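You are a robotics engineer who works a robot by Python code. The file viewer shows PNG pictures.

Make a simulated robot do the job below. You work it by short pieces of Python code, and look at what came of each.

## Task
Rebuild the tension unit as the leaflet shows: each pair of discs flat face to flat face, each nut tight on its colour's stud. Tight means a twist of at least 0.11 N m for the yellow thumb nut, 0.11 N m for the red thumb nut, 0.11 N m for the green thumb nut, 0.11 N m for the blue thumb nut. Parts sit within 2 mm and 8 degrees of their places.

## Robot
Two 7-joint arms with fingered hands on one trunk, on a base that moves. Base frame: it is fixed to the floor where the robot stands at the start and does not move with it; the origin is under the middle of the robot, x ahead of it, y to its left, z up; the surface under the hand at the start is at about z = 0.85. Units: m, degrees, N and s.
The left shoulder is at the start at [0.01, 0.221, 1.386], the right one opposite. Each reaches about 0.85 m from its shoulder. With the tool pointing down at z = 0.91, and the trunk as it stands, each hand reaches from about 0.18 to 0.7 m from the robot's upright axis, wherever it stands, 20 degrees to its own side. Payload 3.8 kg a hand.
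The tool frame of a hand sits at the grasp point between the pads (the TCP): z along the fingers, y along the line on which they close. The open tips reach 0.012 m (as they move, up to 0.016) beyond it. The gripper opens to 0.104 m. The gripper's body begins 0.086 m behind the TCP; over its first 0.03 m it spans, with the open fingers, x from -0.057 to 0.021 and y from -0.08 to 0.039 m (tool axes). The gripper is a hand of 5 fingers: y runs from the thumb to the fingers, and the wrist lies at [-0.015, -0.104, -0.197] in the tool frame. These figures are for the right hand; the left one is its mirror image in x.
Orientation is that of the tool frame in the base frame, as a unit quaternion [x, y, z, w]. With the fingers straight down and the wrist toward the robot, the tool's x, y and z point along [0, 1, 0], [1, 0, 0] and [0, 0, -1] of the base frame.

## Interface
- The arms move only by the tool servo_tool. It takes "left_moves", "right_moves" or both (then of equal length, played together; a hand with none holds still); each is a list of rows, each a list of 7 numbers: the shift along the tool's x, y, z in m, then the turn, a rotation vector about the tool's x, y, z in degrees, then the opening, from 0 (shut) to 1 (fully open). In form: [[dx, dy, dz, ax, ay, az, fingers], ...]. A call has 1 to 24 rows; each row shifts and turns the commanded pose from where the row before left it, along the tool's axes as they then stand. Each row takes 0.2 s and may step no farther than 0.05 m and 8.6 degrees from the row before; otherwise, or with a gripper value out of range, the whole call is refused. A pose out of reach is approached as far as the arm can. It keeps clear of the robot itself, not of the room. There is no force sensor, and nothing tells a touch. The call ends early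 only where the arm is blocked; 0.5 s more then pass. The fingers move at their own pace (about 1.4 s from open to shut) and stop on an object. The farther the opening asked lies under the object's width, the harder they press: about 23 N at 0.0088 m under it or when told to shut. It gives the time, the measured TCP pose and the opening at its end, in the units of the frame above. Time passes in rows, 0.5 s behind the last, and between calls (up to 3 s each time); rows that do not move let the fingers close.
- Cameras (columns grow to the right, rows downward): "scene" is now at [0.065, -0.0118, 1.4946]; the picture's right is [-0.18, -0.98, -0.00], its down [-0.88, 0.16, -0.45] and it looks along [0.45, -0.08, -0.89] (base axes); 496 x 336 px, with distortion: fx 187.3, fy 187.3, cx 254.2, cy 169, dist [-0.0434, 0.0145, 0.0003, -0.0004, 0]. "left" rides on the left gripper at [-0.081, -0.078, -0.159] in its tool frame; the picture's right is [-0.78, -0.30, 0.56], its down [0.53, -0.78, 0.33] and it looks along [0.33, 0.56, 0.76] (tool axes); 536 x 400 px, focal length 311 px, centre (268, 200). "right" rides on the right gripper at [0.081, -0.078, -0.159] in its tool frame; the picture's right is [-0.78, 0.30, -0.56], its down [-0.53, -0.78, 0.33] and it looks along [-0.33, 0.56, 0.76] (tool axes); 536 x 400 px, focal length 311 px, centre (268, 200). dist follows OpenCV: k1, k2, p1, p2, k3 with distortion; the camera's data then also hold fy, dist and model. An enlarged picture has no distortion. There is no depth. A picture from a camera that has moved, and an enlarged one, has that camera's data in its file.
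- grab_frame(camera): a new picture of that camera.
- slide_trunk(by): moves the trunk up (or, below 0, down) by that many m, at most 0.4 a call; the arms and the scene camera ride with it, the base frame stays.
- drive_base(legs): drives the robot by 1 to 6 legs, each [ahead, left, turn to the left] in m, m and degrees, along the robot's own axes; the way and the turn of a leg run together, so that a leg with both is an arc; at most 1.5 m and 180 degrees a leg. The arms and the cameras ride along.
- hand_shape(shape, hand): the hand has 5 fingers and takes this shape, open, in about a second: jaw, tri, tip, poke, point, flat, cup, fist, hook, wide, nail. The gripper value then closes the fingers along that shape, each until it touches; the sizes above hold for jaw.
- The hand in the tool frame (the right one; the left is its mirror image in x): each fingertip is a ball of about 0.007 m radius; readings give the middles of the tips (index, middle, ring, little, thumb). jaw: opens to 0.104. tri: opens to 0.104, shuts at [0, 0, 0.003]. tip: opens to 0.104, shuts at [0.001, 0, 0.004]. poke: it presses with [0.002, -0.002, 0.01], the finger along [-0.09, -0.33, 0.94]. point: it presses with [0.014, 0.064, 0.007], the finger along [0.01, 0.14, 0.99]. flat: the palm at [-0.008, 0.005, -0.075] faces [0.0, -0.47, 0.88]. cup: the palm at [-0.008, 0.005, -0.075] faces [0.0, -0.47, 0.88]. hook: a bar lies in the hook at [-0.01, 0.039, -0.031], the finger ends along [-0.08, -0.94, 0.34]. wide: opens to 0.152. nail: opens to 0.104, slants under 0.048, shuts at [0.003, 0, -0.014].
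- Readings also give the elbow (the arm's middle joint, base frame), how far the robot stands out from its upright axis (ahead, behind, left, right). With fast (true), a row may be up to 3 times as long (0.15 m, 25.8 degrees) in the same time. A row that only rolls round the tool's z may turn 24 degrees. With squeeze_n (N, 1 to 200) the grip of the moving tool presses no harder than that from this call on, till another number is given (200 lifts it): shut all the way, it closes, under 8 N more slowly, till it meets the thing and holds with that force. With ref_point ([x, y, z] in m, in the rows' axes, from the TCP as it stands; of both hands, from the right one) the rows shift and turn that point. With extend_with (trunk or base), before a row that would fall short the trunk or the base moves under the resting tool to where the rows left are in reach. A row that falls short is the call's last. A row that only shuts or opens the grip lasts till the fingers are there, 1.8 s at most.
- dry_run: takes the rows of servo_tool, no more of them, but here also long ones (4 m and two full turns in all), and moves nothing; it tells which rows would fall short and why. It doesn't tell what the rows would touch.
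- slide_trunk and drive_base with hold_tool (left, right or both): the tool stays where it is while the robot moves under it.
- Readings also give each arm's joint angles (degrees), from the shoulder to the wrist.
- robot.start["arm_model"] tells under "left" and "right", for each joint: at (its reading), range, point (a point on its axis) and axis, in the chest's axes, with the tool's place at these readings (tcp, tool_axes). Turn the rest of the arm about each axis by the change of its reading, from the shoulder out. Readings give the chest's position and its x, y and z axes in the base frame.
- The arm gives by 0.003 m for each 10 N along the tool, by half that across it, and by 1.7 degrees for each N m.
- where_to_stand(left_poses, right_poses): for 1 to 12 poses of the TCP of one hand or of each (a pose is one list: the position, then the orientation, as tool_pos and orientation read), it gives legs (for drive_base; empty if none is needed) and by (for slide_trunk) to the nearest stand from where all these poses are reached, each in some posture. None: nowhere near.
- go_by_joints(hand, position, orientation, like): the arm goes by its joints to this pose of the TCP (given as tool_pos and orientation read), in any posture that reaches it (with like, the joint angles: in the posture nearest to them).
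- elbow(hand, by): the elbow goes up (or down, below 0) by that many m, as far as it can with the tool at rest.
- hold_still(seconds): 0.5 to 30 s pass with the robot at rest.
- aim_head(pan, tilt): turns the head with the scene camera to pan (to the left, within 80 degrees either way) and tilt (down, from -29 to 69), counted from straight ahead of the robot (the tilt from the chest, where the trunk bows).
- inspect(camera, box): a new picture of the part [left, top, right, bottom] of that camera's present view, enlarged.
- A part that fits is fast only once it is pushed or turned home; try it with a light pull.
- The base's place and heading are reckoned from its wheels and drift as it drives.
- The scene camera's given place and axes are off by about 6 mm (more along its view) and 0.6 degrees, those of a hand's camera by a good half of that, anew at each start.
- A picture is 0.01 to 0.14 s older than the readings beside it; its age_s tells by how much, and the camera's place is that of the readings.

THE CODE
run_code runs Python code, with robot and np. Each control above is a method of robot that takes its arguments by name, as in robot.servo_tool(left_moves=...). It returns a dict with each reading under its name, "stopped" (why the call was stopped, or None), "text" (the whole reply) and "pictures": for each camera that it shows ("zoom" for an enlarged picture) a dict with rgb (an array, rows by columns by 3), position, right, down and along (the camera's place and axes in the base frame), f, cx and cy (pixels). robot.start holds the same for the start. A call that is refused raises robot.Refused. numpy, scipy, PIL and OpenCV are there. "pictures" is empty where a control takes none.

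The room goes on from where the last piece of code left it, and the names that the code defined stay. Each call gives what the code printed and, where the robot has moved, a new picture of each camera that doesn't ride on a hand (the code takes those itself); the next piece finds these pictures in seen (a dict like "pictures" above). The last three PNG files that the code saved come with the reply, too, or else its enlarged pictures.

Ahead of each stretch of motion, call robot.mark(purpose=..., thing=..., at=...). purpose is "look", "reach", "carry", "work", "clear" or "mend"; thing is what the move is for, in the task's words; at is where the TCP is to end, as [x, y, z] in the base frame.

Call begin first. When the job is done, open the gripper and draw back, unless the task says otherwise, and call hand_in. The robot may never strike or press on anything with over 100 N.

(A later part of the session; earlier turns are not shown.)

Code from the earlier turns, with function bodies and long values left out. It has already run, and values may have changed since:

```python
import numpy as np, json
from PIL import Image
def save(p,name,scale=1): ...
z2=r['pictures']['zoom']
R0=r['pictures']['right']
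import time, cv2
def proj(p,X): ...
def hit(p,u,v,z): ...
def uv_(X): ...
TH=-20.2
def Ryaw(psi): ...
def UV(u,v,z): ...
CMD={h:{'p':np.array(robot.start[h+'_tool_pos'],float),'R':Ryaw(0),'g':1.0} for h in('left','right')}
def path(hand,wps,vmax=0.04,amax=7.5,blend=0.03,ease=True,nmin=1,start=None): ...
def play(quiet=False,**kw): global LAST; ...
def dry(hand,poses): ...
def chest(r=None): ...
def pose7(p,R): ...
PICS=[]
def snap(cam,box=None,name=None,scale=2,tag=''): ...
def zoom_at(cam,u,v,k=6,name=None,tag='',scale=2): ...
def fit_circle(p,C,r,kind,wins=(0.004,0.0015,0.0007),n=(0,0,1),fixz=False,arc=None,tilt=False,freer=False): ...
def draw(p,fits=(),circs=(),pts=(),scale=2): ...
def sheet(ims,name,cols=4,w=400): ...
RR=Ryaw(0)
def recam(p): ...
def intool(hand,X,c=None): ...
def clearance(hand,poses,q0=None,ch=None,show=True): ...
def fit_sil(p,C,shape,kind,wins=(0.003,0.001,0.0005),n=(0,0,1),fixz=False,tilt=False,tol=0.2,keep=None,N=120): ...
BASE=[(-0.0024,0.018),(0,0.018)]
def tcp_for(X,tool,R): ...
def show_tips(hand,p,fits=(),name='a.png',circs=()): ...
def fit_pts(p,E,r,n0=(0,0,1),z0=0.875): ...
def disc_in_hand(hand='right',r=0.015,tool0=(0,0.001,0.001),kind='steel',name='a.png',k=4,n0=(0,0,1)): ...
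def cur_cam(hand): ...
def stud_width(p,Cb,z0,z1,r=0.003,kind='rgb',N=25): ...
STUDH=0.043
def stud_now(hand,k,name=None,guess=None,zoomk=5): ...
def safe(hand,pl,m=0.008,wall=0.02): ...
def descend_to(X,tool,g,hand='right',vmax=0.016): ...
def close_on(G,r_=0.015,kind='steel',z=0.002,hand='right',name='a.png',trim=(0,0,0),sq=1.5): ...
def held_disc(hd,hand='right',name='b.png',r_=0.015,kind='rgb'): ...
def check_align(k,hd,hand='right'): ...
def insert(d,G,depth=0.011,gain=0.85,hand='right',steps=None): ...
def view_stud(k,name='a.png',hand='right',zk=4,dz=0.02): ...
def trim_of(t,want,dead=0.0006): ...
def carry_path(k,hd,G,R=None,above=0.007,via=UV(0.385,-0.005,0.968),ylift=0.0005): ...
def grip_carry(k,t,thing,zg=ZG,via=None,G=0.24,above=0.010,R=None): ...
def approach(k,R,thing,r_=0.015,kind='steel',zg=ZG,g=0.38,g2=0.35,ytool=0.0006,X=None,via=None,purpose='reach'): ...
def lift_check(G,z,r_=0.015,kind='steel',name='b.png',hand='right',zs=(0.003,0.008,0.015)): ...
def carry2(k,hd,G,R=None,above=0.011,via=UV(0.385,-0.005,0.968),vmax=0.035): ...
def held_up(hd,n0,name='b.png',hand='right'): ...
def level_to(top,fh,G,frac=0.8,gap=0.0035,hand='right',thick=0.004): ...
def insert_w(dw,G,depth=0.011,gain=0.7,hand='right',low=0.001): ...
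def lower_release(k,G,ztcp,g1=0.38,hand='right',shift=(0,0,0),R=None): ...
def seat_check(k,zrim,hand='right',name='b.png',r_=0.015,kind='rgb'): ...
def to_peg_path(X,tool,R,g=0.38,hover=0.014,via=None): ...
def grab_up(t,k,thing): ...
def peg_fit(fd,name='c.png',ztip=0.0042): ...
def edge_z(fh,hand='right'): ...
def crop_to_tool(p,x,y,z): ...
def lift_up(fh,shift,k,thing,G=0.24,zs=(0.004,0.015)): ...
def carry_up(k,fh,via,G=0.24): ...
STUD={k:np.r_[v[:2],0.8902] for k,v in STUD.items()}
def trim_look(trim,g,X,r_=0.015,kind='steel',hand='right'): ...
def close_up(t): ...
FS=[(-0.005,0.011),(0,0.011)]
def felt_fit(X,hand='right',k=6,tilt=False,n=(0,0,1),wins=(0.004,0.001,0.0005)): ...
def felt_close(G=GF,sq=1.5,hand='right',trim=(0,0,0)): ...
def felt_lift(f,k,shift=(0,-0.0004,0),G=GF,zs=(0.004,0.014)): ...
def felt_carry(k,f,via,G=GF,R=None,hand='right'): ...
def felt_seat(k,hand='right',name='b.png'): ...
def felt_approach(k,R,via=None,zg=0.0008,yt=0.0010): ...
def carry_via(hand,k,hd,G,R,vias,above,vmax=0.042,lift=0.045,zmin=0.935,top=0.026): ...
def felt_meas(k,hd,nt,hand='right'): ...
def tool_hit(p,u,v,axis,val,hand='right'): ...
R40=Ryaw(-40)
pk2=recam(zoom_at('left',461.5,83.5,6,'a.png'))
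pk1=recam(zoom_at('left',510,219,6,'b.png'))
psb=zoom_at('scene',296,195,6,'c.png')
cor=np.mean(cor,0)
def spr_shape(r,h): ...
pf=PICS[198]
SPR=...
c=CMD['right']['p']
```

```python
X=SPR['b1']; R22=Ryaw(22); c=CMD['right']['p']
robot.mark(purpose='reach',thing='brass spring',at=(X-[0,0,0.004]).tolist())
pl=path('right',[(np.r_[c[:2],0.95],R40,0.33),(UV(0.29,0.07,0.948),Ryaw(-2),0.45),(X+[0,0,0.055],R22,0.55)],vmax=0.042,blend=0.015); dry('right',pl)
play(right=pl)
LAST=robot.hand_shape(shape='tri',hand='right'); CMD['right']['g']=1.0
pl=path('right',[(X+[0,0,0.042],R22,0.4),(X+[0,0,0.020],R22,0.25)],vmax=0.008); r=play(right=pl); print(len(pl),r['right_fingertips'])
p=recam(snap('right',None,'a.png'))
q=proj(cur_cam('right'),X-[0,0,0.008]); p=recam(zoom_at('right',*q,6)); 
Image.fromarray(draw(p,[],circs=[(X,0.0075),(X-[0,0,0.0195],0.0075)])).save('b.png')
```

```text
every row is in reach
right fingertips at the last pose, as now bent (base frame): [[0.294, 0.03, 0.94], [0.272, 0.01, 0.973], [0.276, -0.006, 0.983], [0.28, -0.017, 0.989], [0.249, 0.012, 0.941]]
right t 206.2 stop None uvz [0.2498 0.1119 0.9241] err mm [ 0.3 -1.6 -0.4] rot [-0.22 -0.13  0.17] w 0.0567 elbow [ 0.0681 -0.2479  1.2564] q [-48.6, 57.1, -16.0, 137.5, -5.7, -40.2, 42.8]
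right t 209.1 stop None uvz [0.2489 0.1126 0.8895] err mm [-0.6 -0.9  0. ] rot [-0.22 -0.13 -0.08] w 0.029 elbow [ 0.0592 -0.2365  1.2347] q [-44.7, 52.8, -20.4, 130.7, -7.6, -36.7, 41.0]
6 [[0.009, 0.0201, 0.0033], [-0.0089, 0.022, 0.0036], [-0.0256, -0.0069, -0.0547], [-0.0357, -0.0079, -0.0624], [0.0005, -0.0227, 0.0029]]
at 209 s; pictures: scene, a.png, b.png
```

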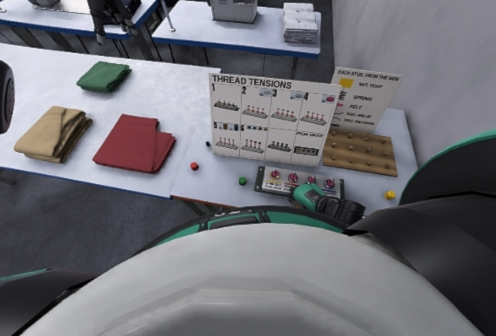

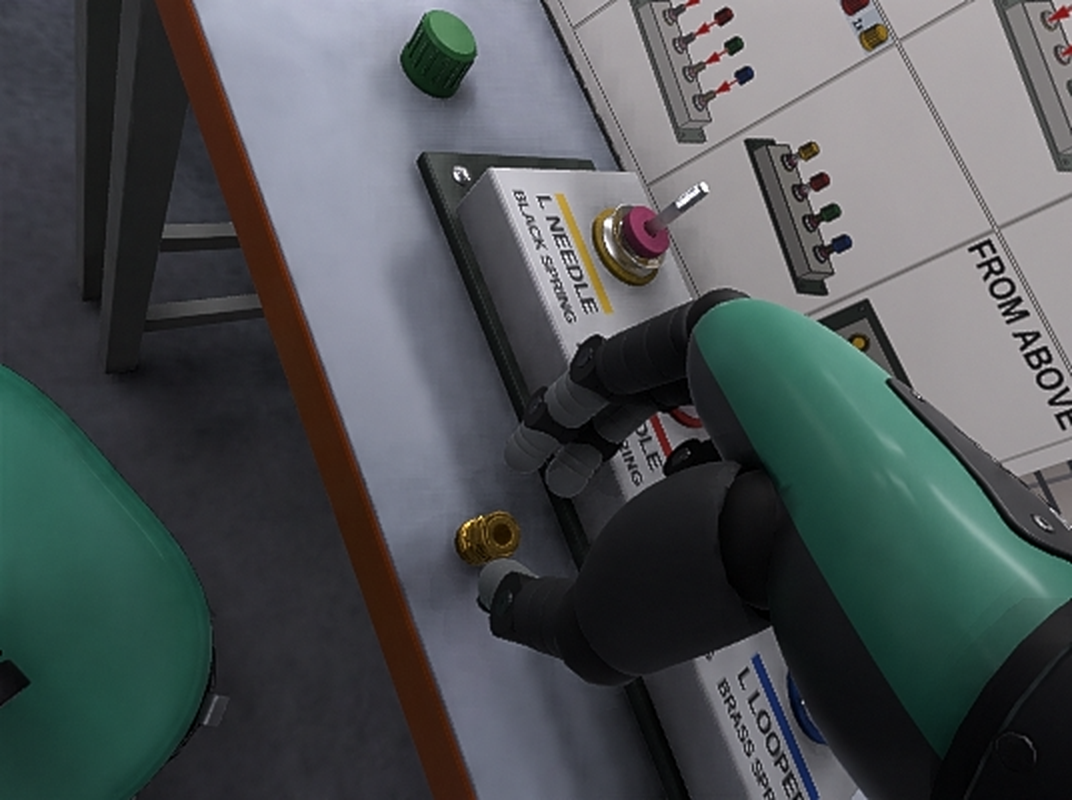

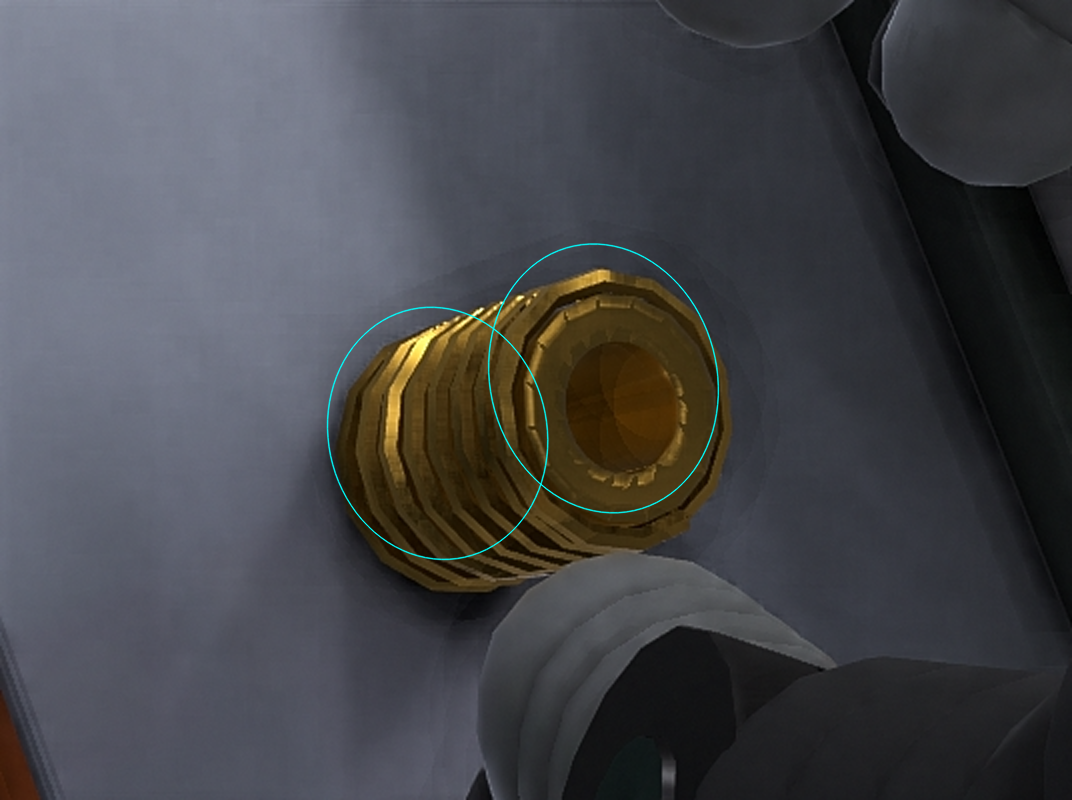

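```python
pS=p; pfull=PICS[-2]
res=[]
for r_ in(0.0073,0.0075,0.0077,0.0079):
    for h in(0.018,0.019,0.020,0.021):
        f=fit_sil(pS,hit(pS,312,204,0.85+h),spr_shape(r_,h),'sat',fixz=True,wins=(0.002,0.001),tol=0.25); res.append((f['ni'],round(f['rms'],3),r_,h,uv_(f['C'])))
res.sort(key=lambda b:-b[0]); print(*res[:5],sep='\n')
for z in (0.869,0.870):
    f1=fit_circle(pS,hit(pS,312,204,z),0.0036,'rgb',wins=(0.0005,0.0003),fixz=True,freer=True); f2=fit_circle(pS,hit(pS,311,204,z),0.0061,'gray',wins=(0.0005,0.0003),fixz=True,freer=True)
    print(z,uv_(f1['C']),f1['r'],f1['ni'],uv_(f2['C']),f2['r'],f2['ni'])
f=fit_sil(pS,hit(pS,312,204,0.85+res[0][3]),spr_shape(*res[0][2:4]),'sat',fixz=True,wins=(0.002,0.001),tol=0.25)
Image.fromarray(draw(pS,[f,f1,f2])).save('a.png')
pg_=recam(zoom_at('right',219,28,6,'b.png'))
for z in(0.15,0.25,0.35): print('base outline z',z,[tuple(uv_(hit(pfull,u/2,v/2,z))[:2].round(3)) for u,v in((2,365),(100,445),(180,540),(215,640),(200,720),(140,795))])
print('leg foot',uv_(hit(pfull,53,186,0.0)),uv_(hit(pfull,69,186,0.0)),'leg2',uv_(hit(pfull,41,150,0.0)))
print('chest',uv_(chest()[0]))
```

```text
(109, 0.099, 0.0077, 0.019, array([0.2497, 0.1117, 0.869 ]))
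(97, 0.12, 0.0075, 0.02, array([0.2493, 0.1118, 0.87  ]))
(97, 0.106, 0.0079, 0.018, array([0.2499, 0.1116, 0.868 ]))
(90, 0.105, 0.0079, 0.019, array([0.2498, 0.1116, 0.869 ]))
(85, 0.112, 0.0077, 0.02, array([0.2491, 0.1118, 0.87  ]))
0.869 [0.2501 0.1115 0.869 ] 0.0037079015666603367 116 [0.2501 0.1115 0.869 ] 0.006352920906528092 113
0.87 [0.2495 0.1116 0.87  ] 0.0036891515389081446 113 [0.2495 0.1116 0.87  ] 0.006317993270492032 113
base outline z 0.15 [(np.float64(0.146), np.float64(0.487)), (np.float64(0.215), np.float64(0.366)), (np.float64(0.265), np.float64(0.224)), (np.float64(0.268), np.float64(0.093)), (np.float64(0.228), np.float64(0.015)), (np.float64(0.156), np.float64(-0.028))]
base outline z 0.25 [(np.float64(0.145), np.float64(0.447)), (np.float64(0.206), np.float64(0.339)), (np.float64(0.25), np.float64(0.213)), (np.float64(0.253), np.float64(0.096)), (np.float64(0.218), np.float64(0.027)), (np.float64(0.154), np.float64(-0.011))]
base outline z 0.35 [(np.float64(0.144), np.float64(0.406)), (np.float64(0.197), np.float64(0.312)), (np.float64(0.236), np.float64(0.201)), (np.float64(0.238), np.float64(0.1)), (np.float64(0.208), np.float64(0.039)), (np.float64(0.151), np.float64(0.005))]
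leg foot [0.2616 0.5147 0.    ] [0.301  0.5066 0.    ] leg2 [0.2601 0.6341 0.    ]
chest [-0.0299  0.2089  1.3853]
at 209 s; pictures: a.png, b.png
```

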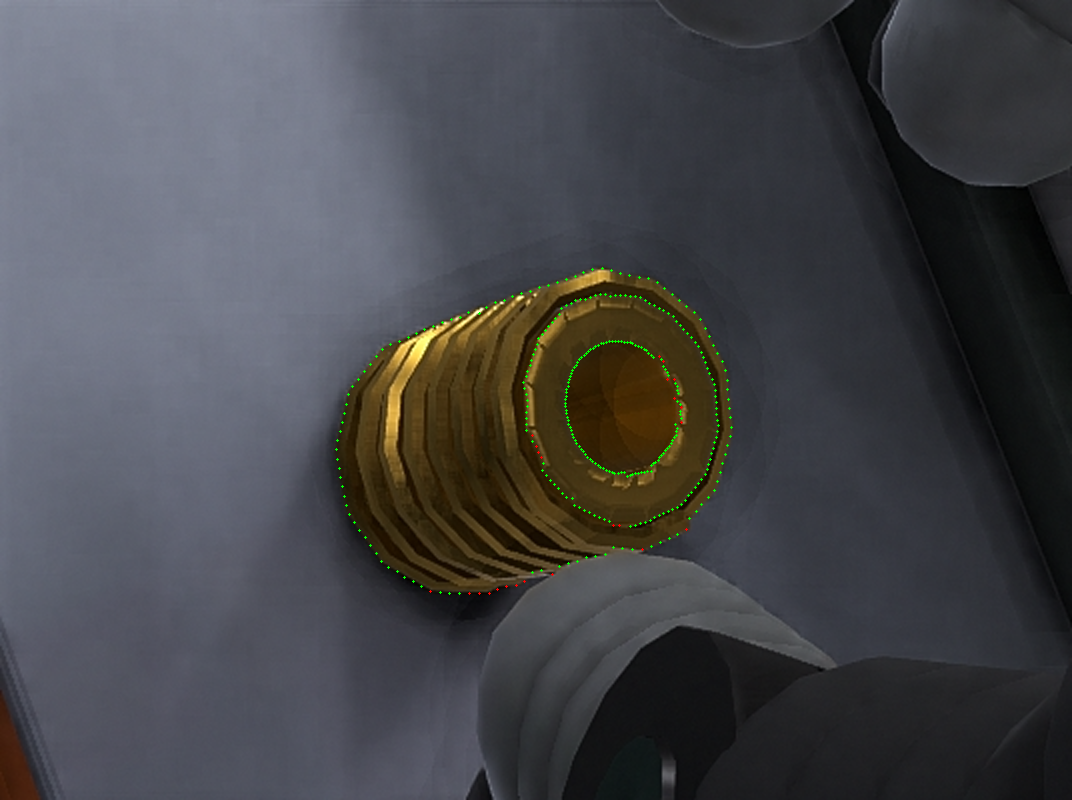

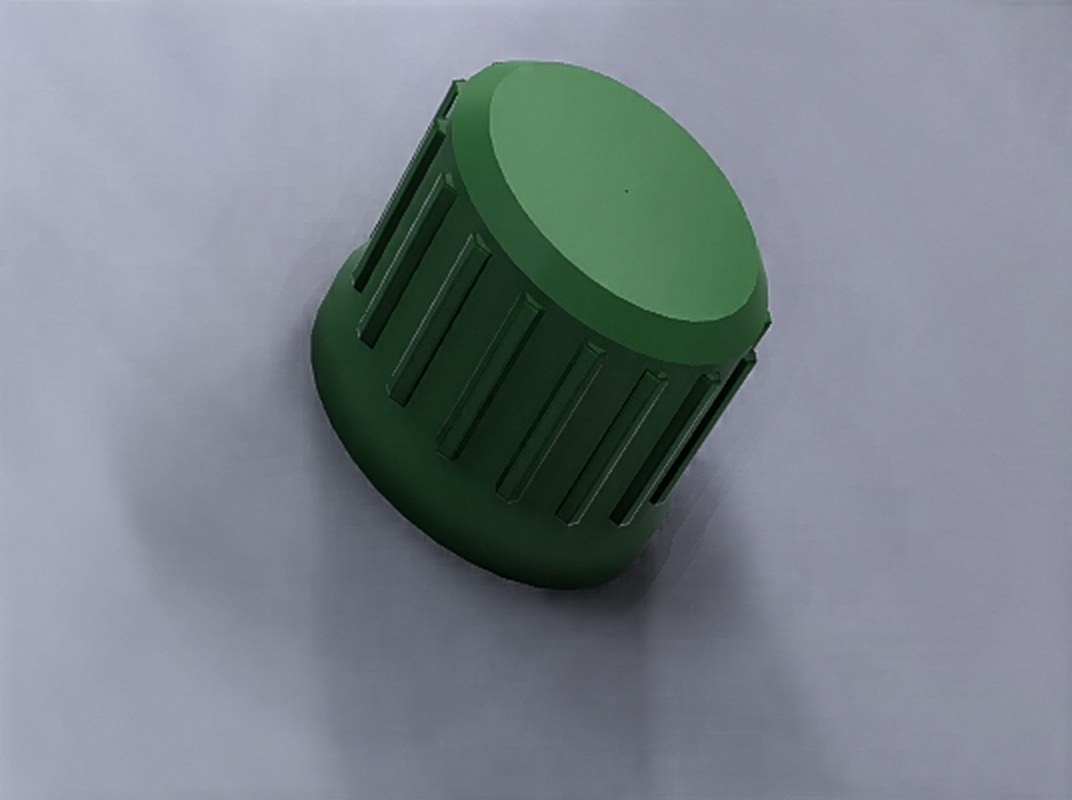

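```python
SS=spr_shape(0.0077,0.019)
def spr_fit(X,hand='right',kind='sat',tilt=False,n=(0,0,1),fixz=False,name=None,wins=(0.003,0.001,0.0006),circs=()):
    q=proj(cur_cam(hand),X-0.008*np.array(n)); p=recam(zoom_at(hand,*q,6))
    f=fit_sil(p,X,SS,kind,wins=wins,tilt=tilt,n=n,fixz=fixz,tol=0.25)
    print('spring',uv_(f['C']),'tool mm',(intool(hand,f['C'])*1000).round(2),'n tool',(CMD[hand]['R'].T@f['n']).round(3),f['ni'],round(f['rms'],3))
    if name: show_tips(hand,p,[f],name,circs=[(f['C'],0.0037,f['n']),(f['C'],0.0063,f['n'])]+list(circs))
    return f
Xs=np.r_[f['C'][:2],0.869]
tp=tcp_for(Xs,(0,0.0015,-0.0035),R22)
r=play(right=path('right',[(tp,R22,0.21)],vmax=0.011)); print(r['right_fingertips'])
f=spr_fit(Xs,name='a.png')
```

```text
right t 210.2 stop None uvz [0.2483 0.1102 0.8663] err mm [-0.3 -0.5  0.8] rot [-0.22 -0.13  0.02] w 0.0217 elbow [ 0.052  -0.2306  1.2279] q [-43.3, 50.4, -22.0, 125.8, -8.9, -33.4, 40.4]
[[0.0091, 0.0183, 0.004], [-0.0093, 0.0177, 0.0046], [-0.0256, -0.0069, -0.0547], [-0.0357, -0.0079, -0.0624], [0.0, -0.0189, 0.0026]]
spring [0.2484 0.1126 0.8703] tool mm [ 1.53  1.12 -4.79] n tool [ 0.  0. -1.] 109 0.102
at 210 s; pictures: scene, a.png
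```

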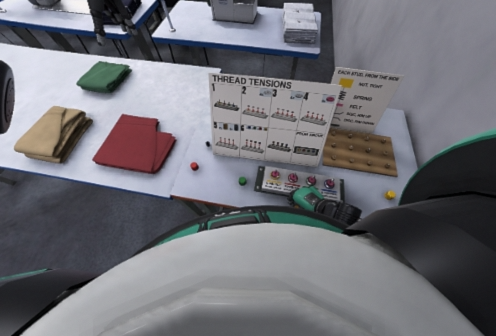

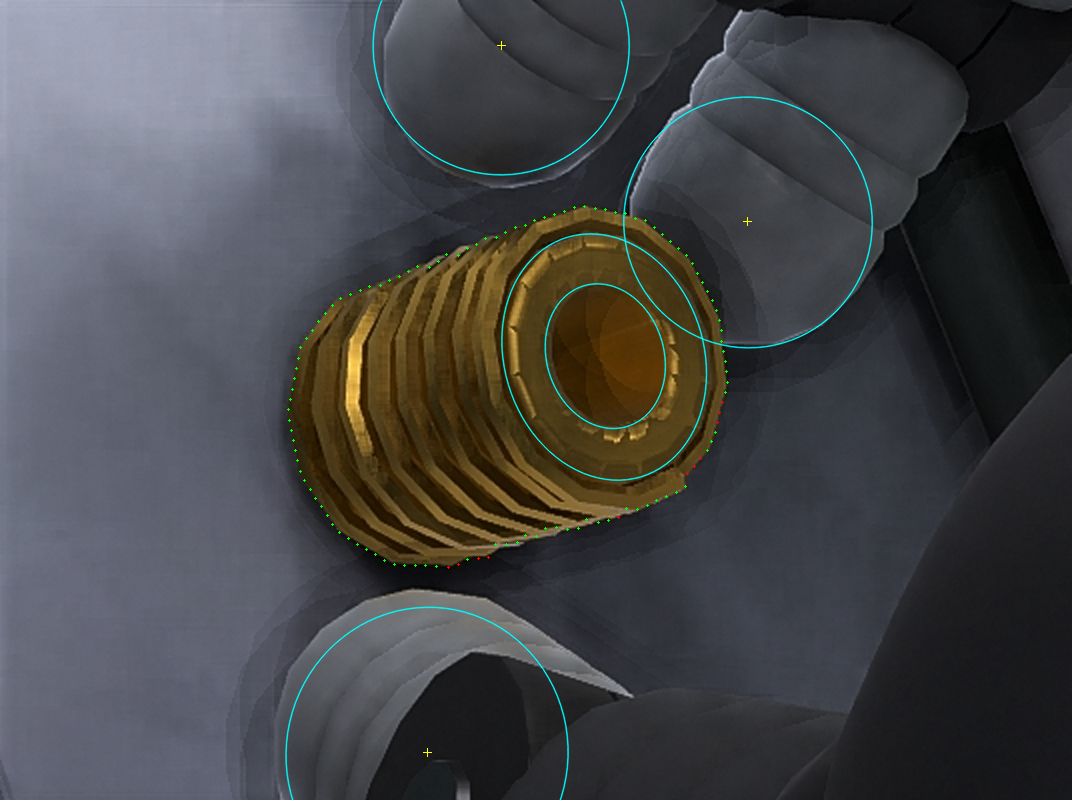

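```python
GS=0.055
c=CMD['right']['p']+R22@np.array([0.0005,0,0])
r=play(right=[(c,R22,0.14),(c,R22,GS)],squeeze_n=3); print(r['right_fingertips'])
f=spr_fit(f['C'],tilt=True,name='a.png')
```

```text
right t 211.9 stop None uvz [0.2478 0.1101 0.8655] err mm [-0.4 -1.   0. ] rot [-0.16 -0.03  0.02] w 0.0122 elbow [ 0.0504 -0.2283  1.2229] q [-43.0, 50.2, -22.2, 125.8, -8.8, -33.7, 40.3]
[[0.0086, 0.0122, 0.0024], [-0.009, 0.0121, 0.0034], [-0.0251, -0.0068, -0.058], [-0.0357, -0.0078, -0.0644], [0.0002, -0.0109, 0.0014]]
spring [0.2497 0.1132 0.8702] tool mm [ 0.56  2.53 -4.74] n tool [-0.018  0.036 -0.999] 89 0.107
at 212 s; pictures: scene, a.png
```

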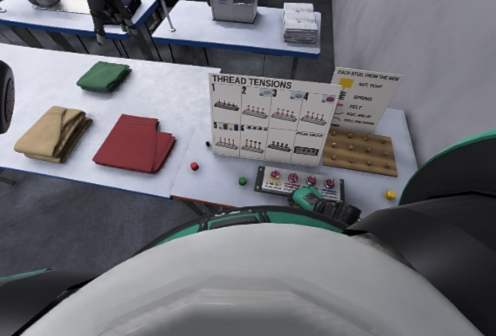

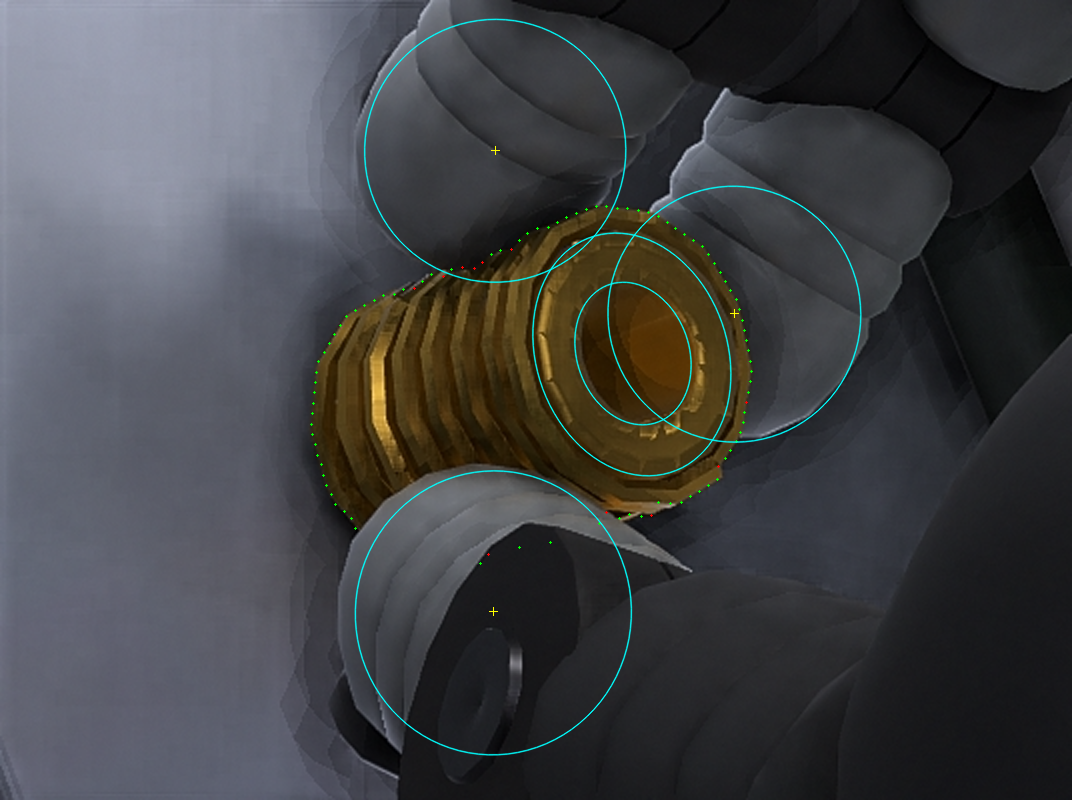

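```python
robot.mark(purpose='carry',thing='brass spring',at=(STUD['G']+[0,0,0.03]).tolist())
hd=intool('right',f['C']); c=CMD['right']['p']
r=play(right=[(c+[0,0,z],R22,GS) for z in(0.006,0.02)]); print(r['right_fingertips'])
f=spr_fit(CMD['right']['p']+R22@hd,tilt=True,name='a.png')
```

```text
right t 212.8 stop None uvz [0.2471 0.1097 0.8876] err mm [-1.1 -1.4  2.1] rot [-0.16 -0.03  0.02] w 0.0088 elbow [ 0.0561 -0.2352  1.2351] q [-45.5, 52.6, -19.9, 130.2, -7.8, -35.9, 41.0]
[[0.0097, 0.0119, 0.0043], [-0.0088, 0.0121, 0.0045], [-0.0251, -0.0054, -0.0607], [-0.0356, -0.007, -0.0658], [-0.0004, -0.0111, 0.0028]]
spring [0.2491 0.1131 0.8896] tool mm [ 0.91  1.93 -4.06] n tool [ 0.041  0.011 -0.999] 87 0.103
at 213 s; pictures: scene, a.png
```

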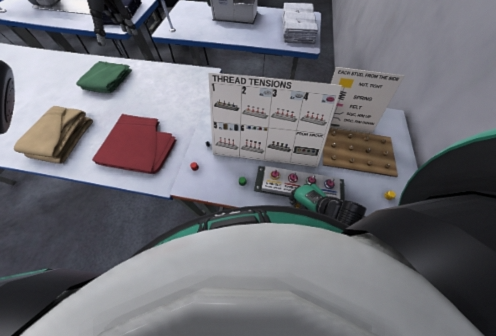

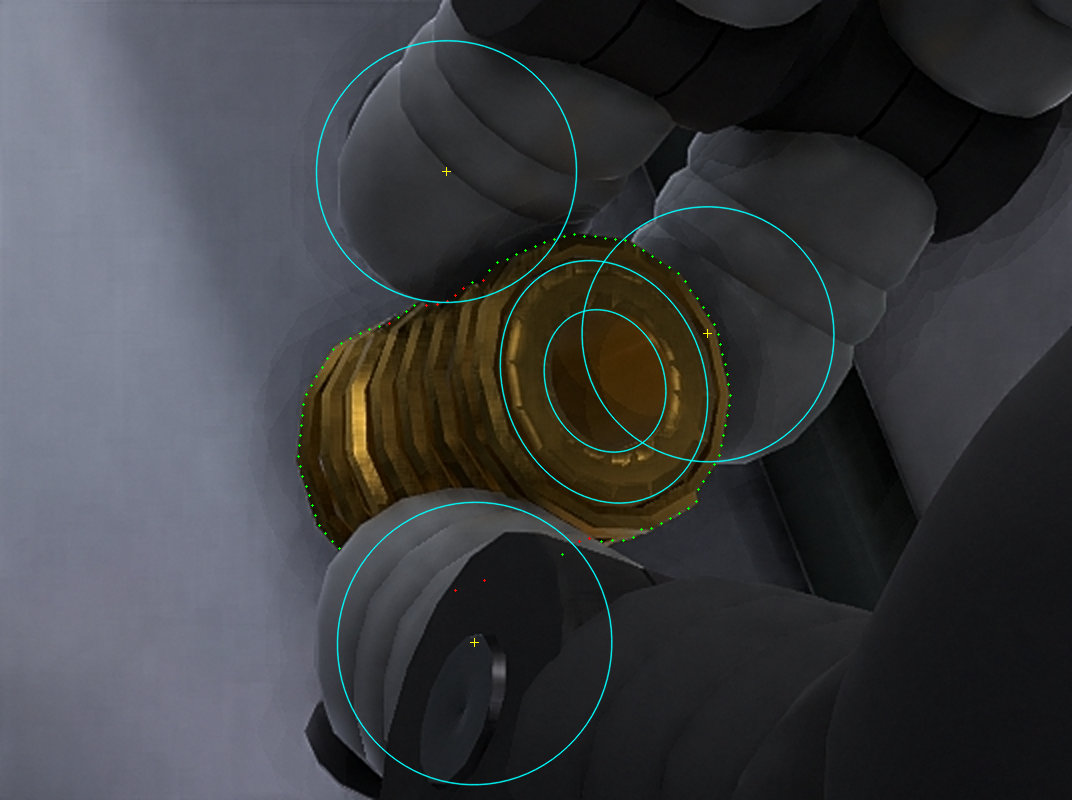

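```python
def spr_meas(k,hd,nt,hand='right',kind='sat'):
    fs=stud_now(hand,k,'a.png'); c=CMD[hand]
    f=spr_fit(c['p']+c['R']@hd,hand,kind,tilt=True,n=c['R']@nt,wins=(0.0015,0.001,0.0006),name='b.png',circs=[(fs['C']+[0,0,STUDH],0.0019)])
    dw=fs['C']+[0,0,STUDH]-(f['C']-0.019*f['n']); print('stud top - hole (world mm)',dw*1000); return dw,fs,f
hd=intool('right',f['C']); nt=R22.T@f['n']; hb=hd-0.019*nt
c=CMD['right']['p']; tp=tcp_for(STUD['G']+[0,0,STUDH+0.006],hb,RR)
w=[(np.r_[c[:2],0.935],R22,GS),(UV(0.30,0.092,0.972),Ryaw(10),GS),(tp+[0,0,0.016],RR,GS),(tp+[0,0,0.002],RR,GS)]
pl=path('right',w,vmax=0.035,blend=0.015)+[(tp,RR,GS)]; clearance('right',pl); print([uv_(x[0]) for x in pl]); play(right=pl)
dw,fs,f=spr_meas('G',hd,nt)
```

```text
right clear {'wall': (0.065, 3, 38), 'L1': (0.089, 7, 1), 'L2': (0.28, 7, 1), 'ik': 0.0197} q end [-44.  57.  -4. 136.   5. -51.  55.]
[array([0.2482, 0.1111, 0.9021]), array([0.25  , 0.1105, 0.9294]), array([0.2706, 0.1029, 0.951 ]), array([0.2968, 0.093 , 0.9682]), array([0.3261, 0.08  , 0.9709]), array([0.3431, 0.0722, 0.9657]), array([0.3451, 0.0713, 0.9561]), array([0.3451, 0.0713, 0.9541])]
right t 214.8 stop None uvz [0.3462 0.0698 0.9555] err mm [ 1.1 -1.5  1.4] rot [0.   0.16 0.16] w 0.0088 elbow [ 0.0791 -0.2449  1.2476] q [-44.4, 56.4, -3.1, 136.5, 5.4, -51.4, 52.8]
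stud G [0.3474 0.0726 0.8883] ni 78 rms 0.058 vs map [ 0.7  0.6 -1.9]
spring [0.3468 0.0727 0.958 ] tool mm [ 0.77  2.09 -3.87] n tool [ 0.04   0.022 -0.999] 85 0.097
stud top - hole (world mm) [ 0.9298  0.428  -7.7023]
at 215 s; pictures: scene, a.png, b.png
```

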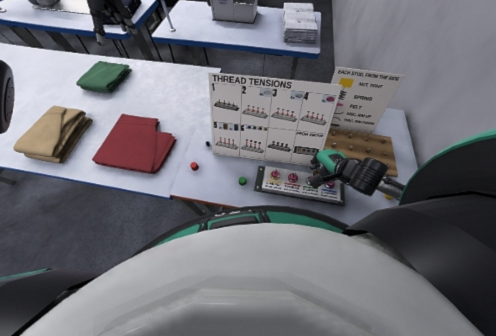

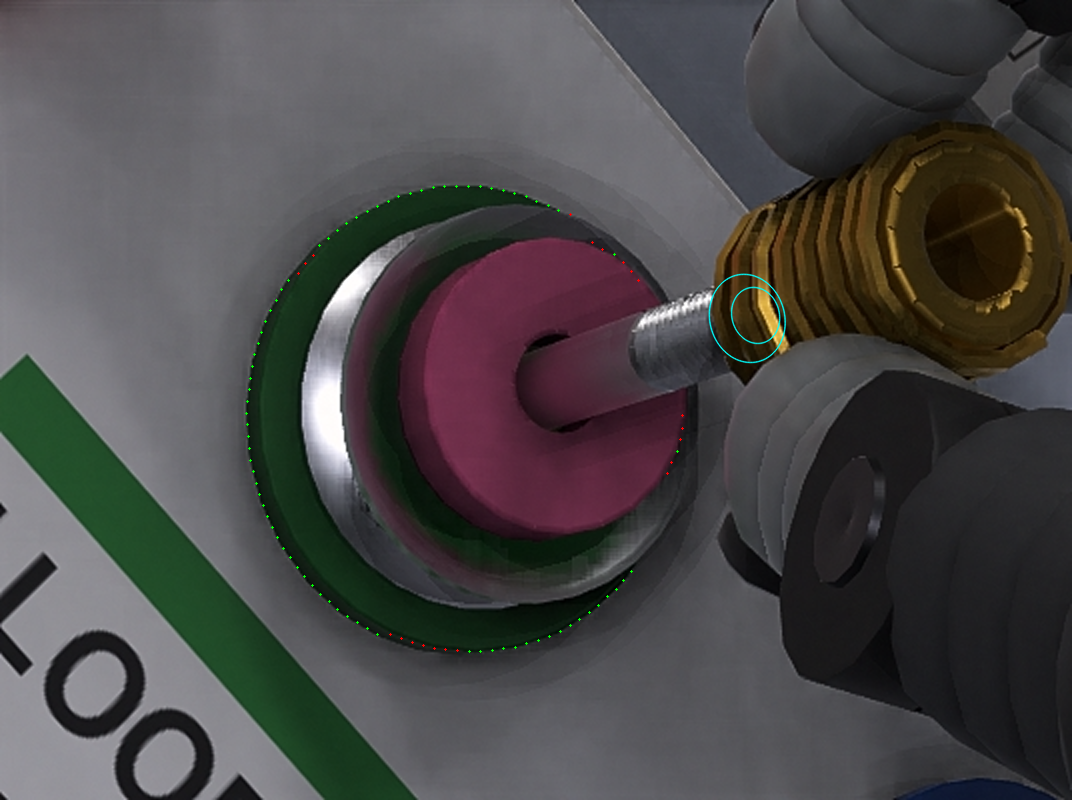

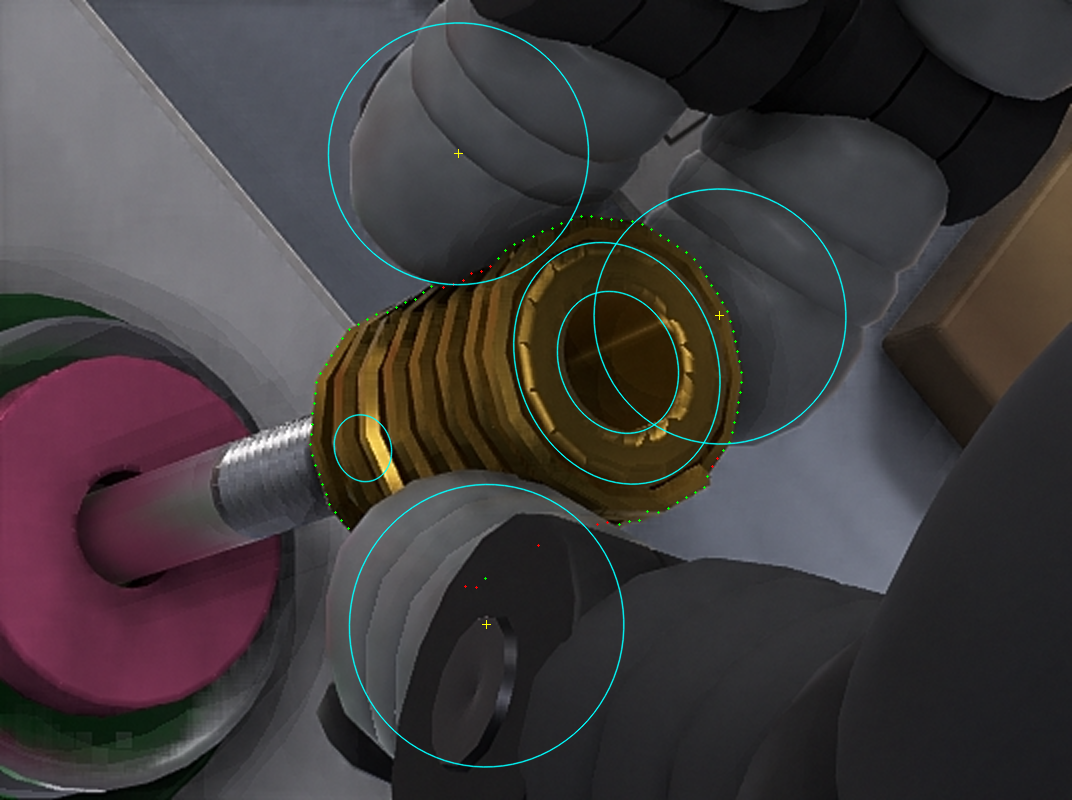

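```python
insert_w(dw,GS,gain=0.6,depth=0.010); c=CMD['right']
fs=stud_now('right','G'); f=spr_fit(c['p']+c['R']@hd,tilt=True,n=c['R']@nt,name='a.png',circs=[(fs['C']+[0,0,STUDH],0.0019)])
```

```text
right t 216.3 stop None uvz [0.3459 0.071  0.938 ] err mm [ 0.3 -0.7  0.6] rot [-0.08  0.08  0.24] w 0.0088 elbow [ 0.0767 -0.2405  1.2393] q [-42.2, 54.4, -6.3, 133.4, 3.5, -49.7, 52.2]
stud G [0.3472 0.0725 0.8893] ni 79 rms 0.061 vs map [ 0.5  0.5 -0.9]
spring [0.3471 0.0732 0.9415] tool mm [ 0.9   1.96 -4.05] n tool [ 0.045  0.016 -0.999] 85 0.1
at 216 s; pictures: scene, a.png
```

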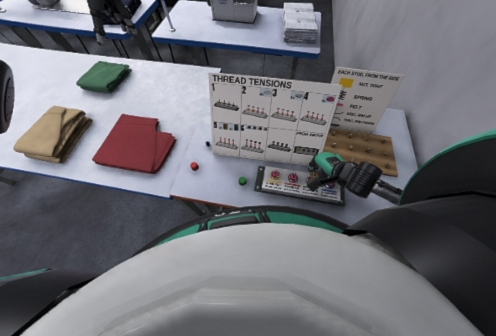

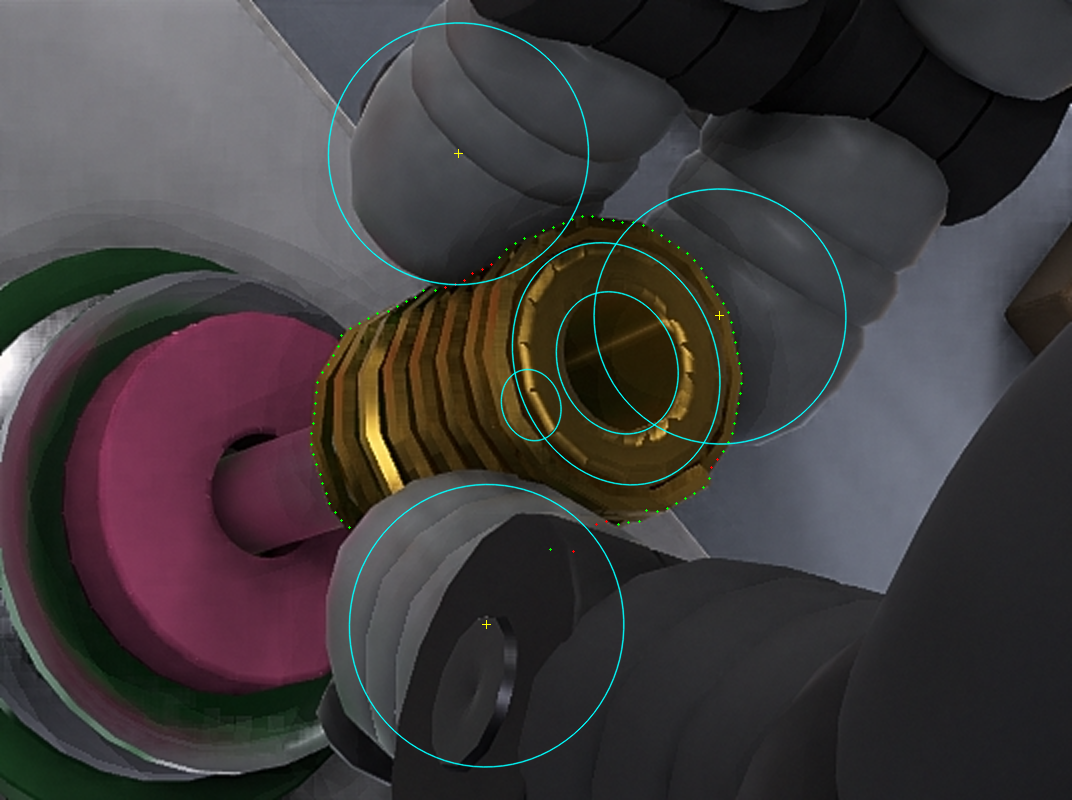

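```python
def spr_seat(k,hand='right',kind='sat',name='b.png'):
    q=proj(cur_cam(hand),STUD[k]+[0,0,0.018]); p=recam(zoom_at(hand,*q,4.5))
    fb=fit_sil(p,STUD[k],BASE,'sat'); fh=fit_circle(p,fb['C']+[0,0,0.032],0.0063,'rgb',wins=(0.001,0.0005))
    print('base',uv_(fb['C']),fb['ni'],'top ring rel mm',((fh['C']-fb['C'])*1000).round(2),fh['ni'])
    Image.fromarray(draw(p,[fh],circs=[(fb['C']+[0,0,0.0128],0.0077),(fb['C']+[0,0,0.032],0.0077)])).save(name)
lower_release('G',GS,0.030,g1=0.26); spr_seat('G')
```

```text
right t 218.1 stop None uvz [0.3461 0.0713 0.921 ] err mm [ 0.5 -0.4  0.8] rot [0.   0.16 0.24] w 0.0256 elbow [ 0.0741 -0.2323  1.2284] q [-40.4, 52.4, -8.9, 130.3, 1.7, -48.0, 51.7]
base [0.3473 0.0719 0.8898] 68 top ring rel mm [-5.47  5.36 42.97] 70
at 218 s; pictures: scene, b.png
```

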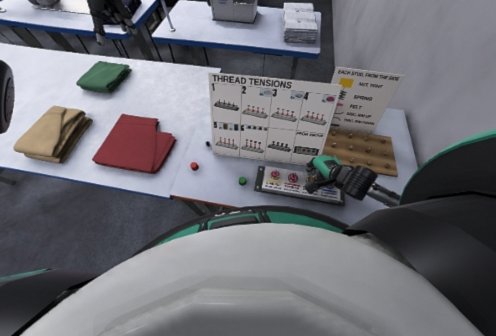

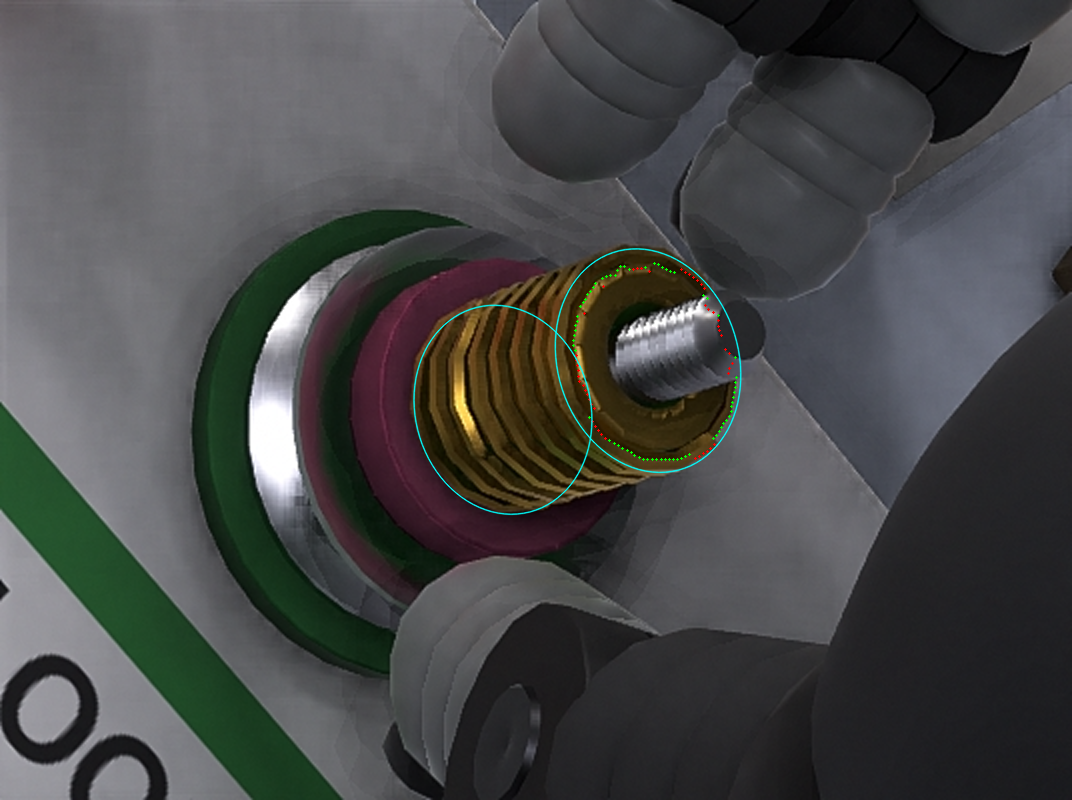

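```python
X=SPR['b2']; ims=[]
cands=[(i,p) for i,p in enumerate(PICS)]+[(n,globals()[n]) for n in ('z1','z2','z3','za','zb','zc','zc2','S0','S1','R0','Ra','Sa','Sb','pa','pb','pc') if isinstance(globals().get(n),dict) and 'rgb' in globals()[n]]
for i,p in cands:
    try:
        if (X-np.array(p['position']))@np.array(p['along'])<0: continue
        q=proj(p,X); Hh,W=p['rgb'].shape[:2]
        if 5<q[0]<W-5 and 5<q[1]<Hh-5: print(i,p.get('cam'),round(p['f']),p.get('stand'),q.round(0),uv_(np.array(p['position'])))
    except Exception as e: print(i,e)
```

```text
2 right 311 1 [301. 233.] [ 0.4259 -0.0762  1.2801]
3 scene 187 1 [364. 107.] [0.0636 0.16   1.4944]
19 scene 788 1 [126. 210.] [0.0636 0.16   1.4944]
20 right 311 1 [456. 230.] [0.377  0.0281 1.0718]
27 right 311 1 [484. 220.] [0.3754 0.0245 1.0323]
30 scene 187 1 [364. 107.] [0.0635 0.1606 1.4943]
38 right 311 1 [498. 285.] [0.2526 0.2438 1.1282]
48 scene 187 1 [364. 107.] [0.0635 0.1603 1.4938]
90 scene 476 2 [386.   8.] [0.0632 0.2309 1.4948]
91 right 311 2 [514. 281.] [0.2455 0.2489 1.1034]
150 right 311 2 [443. 128.] [0.2604 0.078  1.0699]
154 right 311 2 [401. 191.] [ 0.5119 -0.0198  1.0495]
181 right 311 2 [284.  75.] [ 0.583  -0.0295  1.0556]
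183 scene 980 2 [268.  79.] [0.0634 0.2306 1.4941]
197 right 311 2 [373.  22.] [0.2999 0.1058 1.0657]
199 scene 187 2 [379. 109.] [0.0633 0.2306 1.4951]
z2 None 504 None [317. 134.] [0.0651 0.0114 1.4946]
S0 None 187 None [331. 103.] [0.0651 0.0114 1.4946]
S1 None 187 None [331. 103.] [0.0648 0.0115 1.4944]
R0 None 311 None [247. 168.] [ 0.4284 -0.226   1.2806]
Ra right 311 1 [301. 233.] [ 0.4259 -0.0762  1.2801]
Sa scene 187 1 [364. 107.] [0.0636 0.16   1.4944]
Sb scene 187 1 [364. 107.] [0.0635 0.1606 1.4943]
at 218 s; pictures: none, as the robot has not moved
```

```python
ims=[]
for p,w in((z2,40),(R0,40),(PICS[2],40),(PICS[19],60)):
    q=proj(p,X); l,t=int(q[0]-w),int(q[1]-w*0.746)
    crop=p['rgb'][max(t,0):t+int(w*1.492),max(l,0):l+2*w].astype(np.uint8); print(l,t,crop.shape)
    ims.append(cv2.resize(crop,(536,400),interpolation=cv2.INTER_CUBIC))
sheet(ims,'a.png',2,536); save(R0,'b.png',2); save(z2,'c.png',2)
```

```text
277 104 (59, 80, 3)
206 137 (59, 80, 3)
260 203 (59, 80, 3)
65 165 (89, 120, 3)
at 218 s; pictures: a.png, b.png, c.png
```

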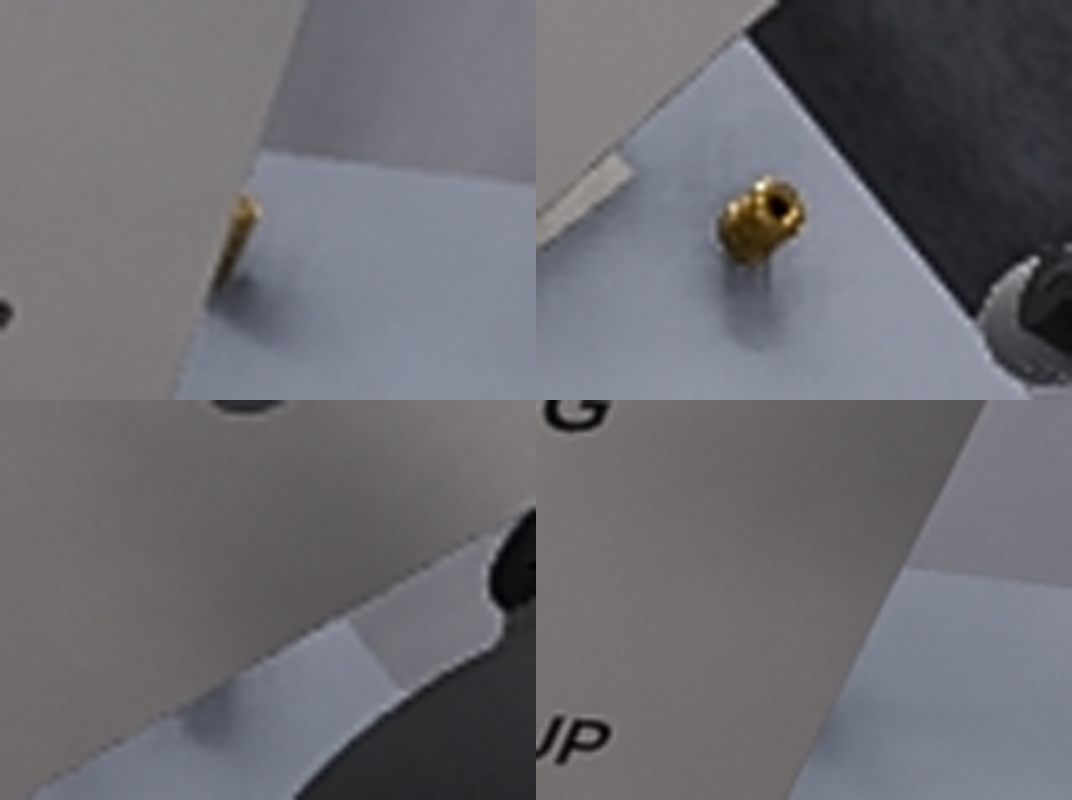

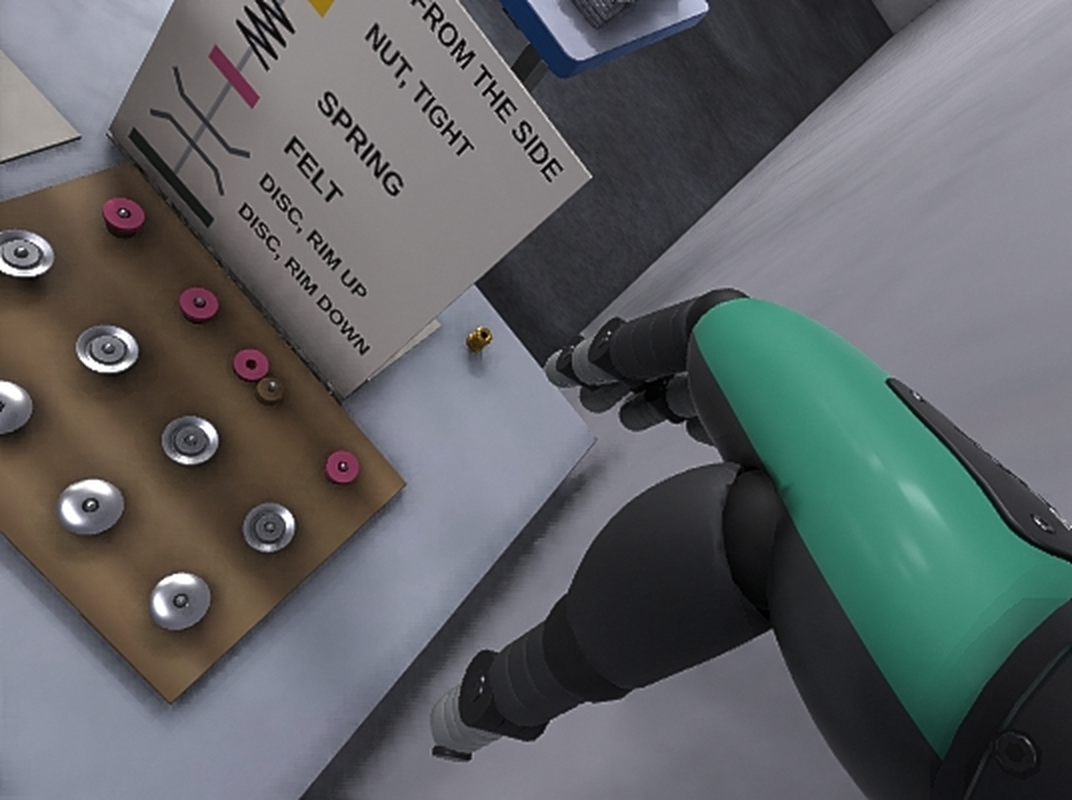

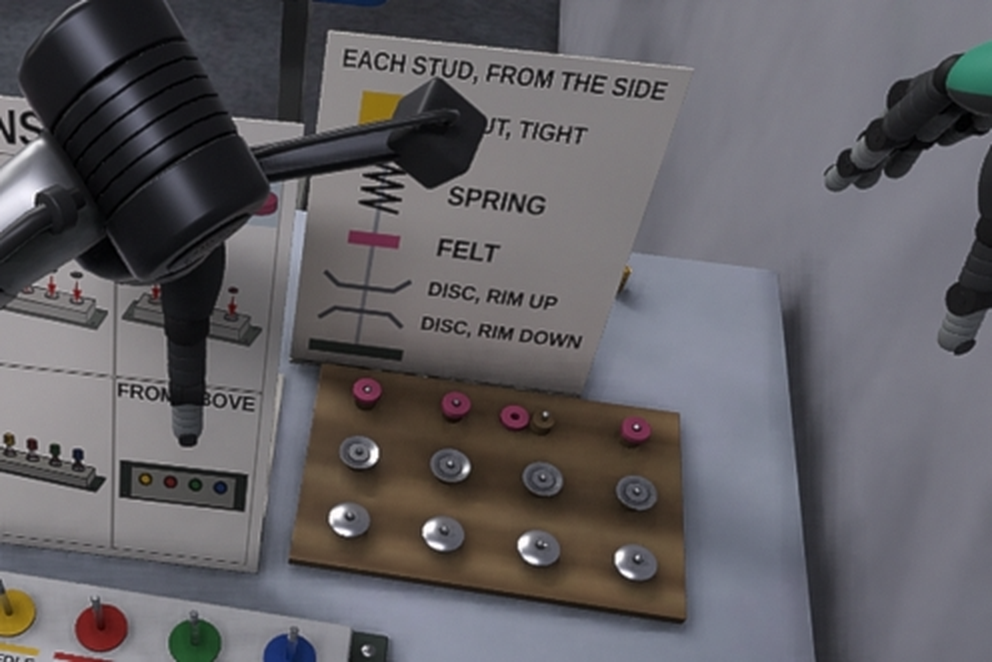

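```python
ref=[((61.8,107.5),UV(0.5976,-0.0212,0.873)),((99.5,152),UV(0.5970,-0.0915,0.873)),((171,233.3),UV(0.5966,-0.231,0.873)),((125.5,182),UV(0.6005,-0.1407,0.8625))]
for (u,v),Xr in ref: print(((uv_(Xr)-uv_(hit(R0,u,v,Xr[2])))*1000).round(1))
print('b2',uv_(hit(R0,242.2,167.7,0.869)),'foot corner',uv_(hit(R0,220.5,163,0.852)),'leaf corner low',uv_(hit(R0,171,200,0.852)),'top',uv_(hit(R0,296,88,1.06)),'table corner',uv_(hit(R0,298,220,0.85)))
def wts(**kw):
    r=robot.where_to_stand(**kw); print(r['text']); return r
Xb=UV(0.7785,-0.222,0.8655); Xk=UV(0.6613,0.418,0.8655)
for yaw in (0,15,30):
    print('right yaw',yaw); wts(right_poses=[pose7(Xb,Ryaw(yaw+TH)),pose7(Xb+[0,0,0.04],Ryaw(yaw+TH))])
for yaw in (-60,-75,-90):
    print('left yaw',yaw); wts(left_poses=[pose7(Xk,Ryaw(yaw+TH)),pose7(Xk+[0,0,0.04],Ryaw(yaw+TH))])
wts(right_poses=[pose7(Xb,Ryaw(15+TH))],left_poses=[pose7(Xk,Ryaw(-80+TH))]); print(TH)
```

```text
[-2.9 -1.8  0. ]
[-2.1 -1.2  0. ]
[-2.8 -1.4  0. ]
[-2.7 -2.8  0. ]
b2 [ 0.7729 -0.2204  0.869 ] foot corner [ 0.7562 -0.191   0.852 ] leaf corner low [ 0.6417 -0.1921  0.852 ] top [ 0.7569 -0.1889  1.06  ] table corner [ 0.8143 -0.3626  0.85  ]
right yaw 0
legs: [[0.075, -0.075, 0.0]]
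by: -0.3
right yaw 15
legs: [[0.075, -0.075, 0.0], [0.0, 0.0, 15.0]]
by: -0.3
right yaw 30
legs: [[0.0, -0.225, 0.0]]
by: -0.3
left yaw -60
legs: [[0.075, 0.0, 0.0], [0.0, 0.0, -15.0]]
by: -0.3
left yaw -75
legs: [[0.075, 0.0, 0.0], [0.0, 0.0, -30.0]]
by: -0.3
left yaw -90
legs: [[0.075, 0.0, 0.0], [0.0, 0.0, -30.0]]
by: -0.3
legs: [[0.075, -0.15, 0.0], [0.0, 0.0, -15.0]]
by: -0.3
-20.2
at 218 s; pictures: scene
```

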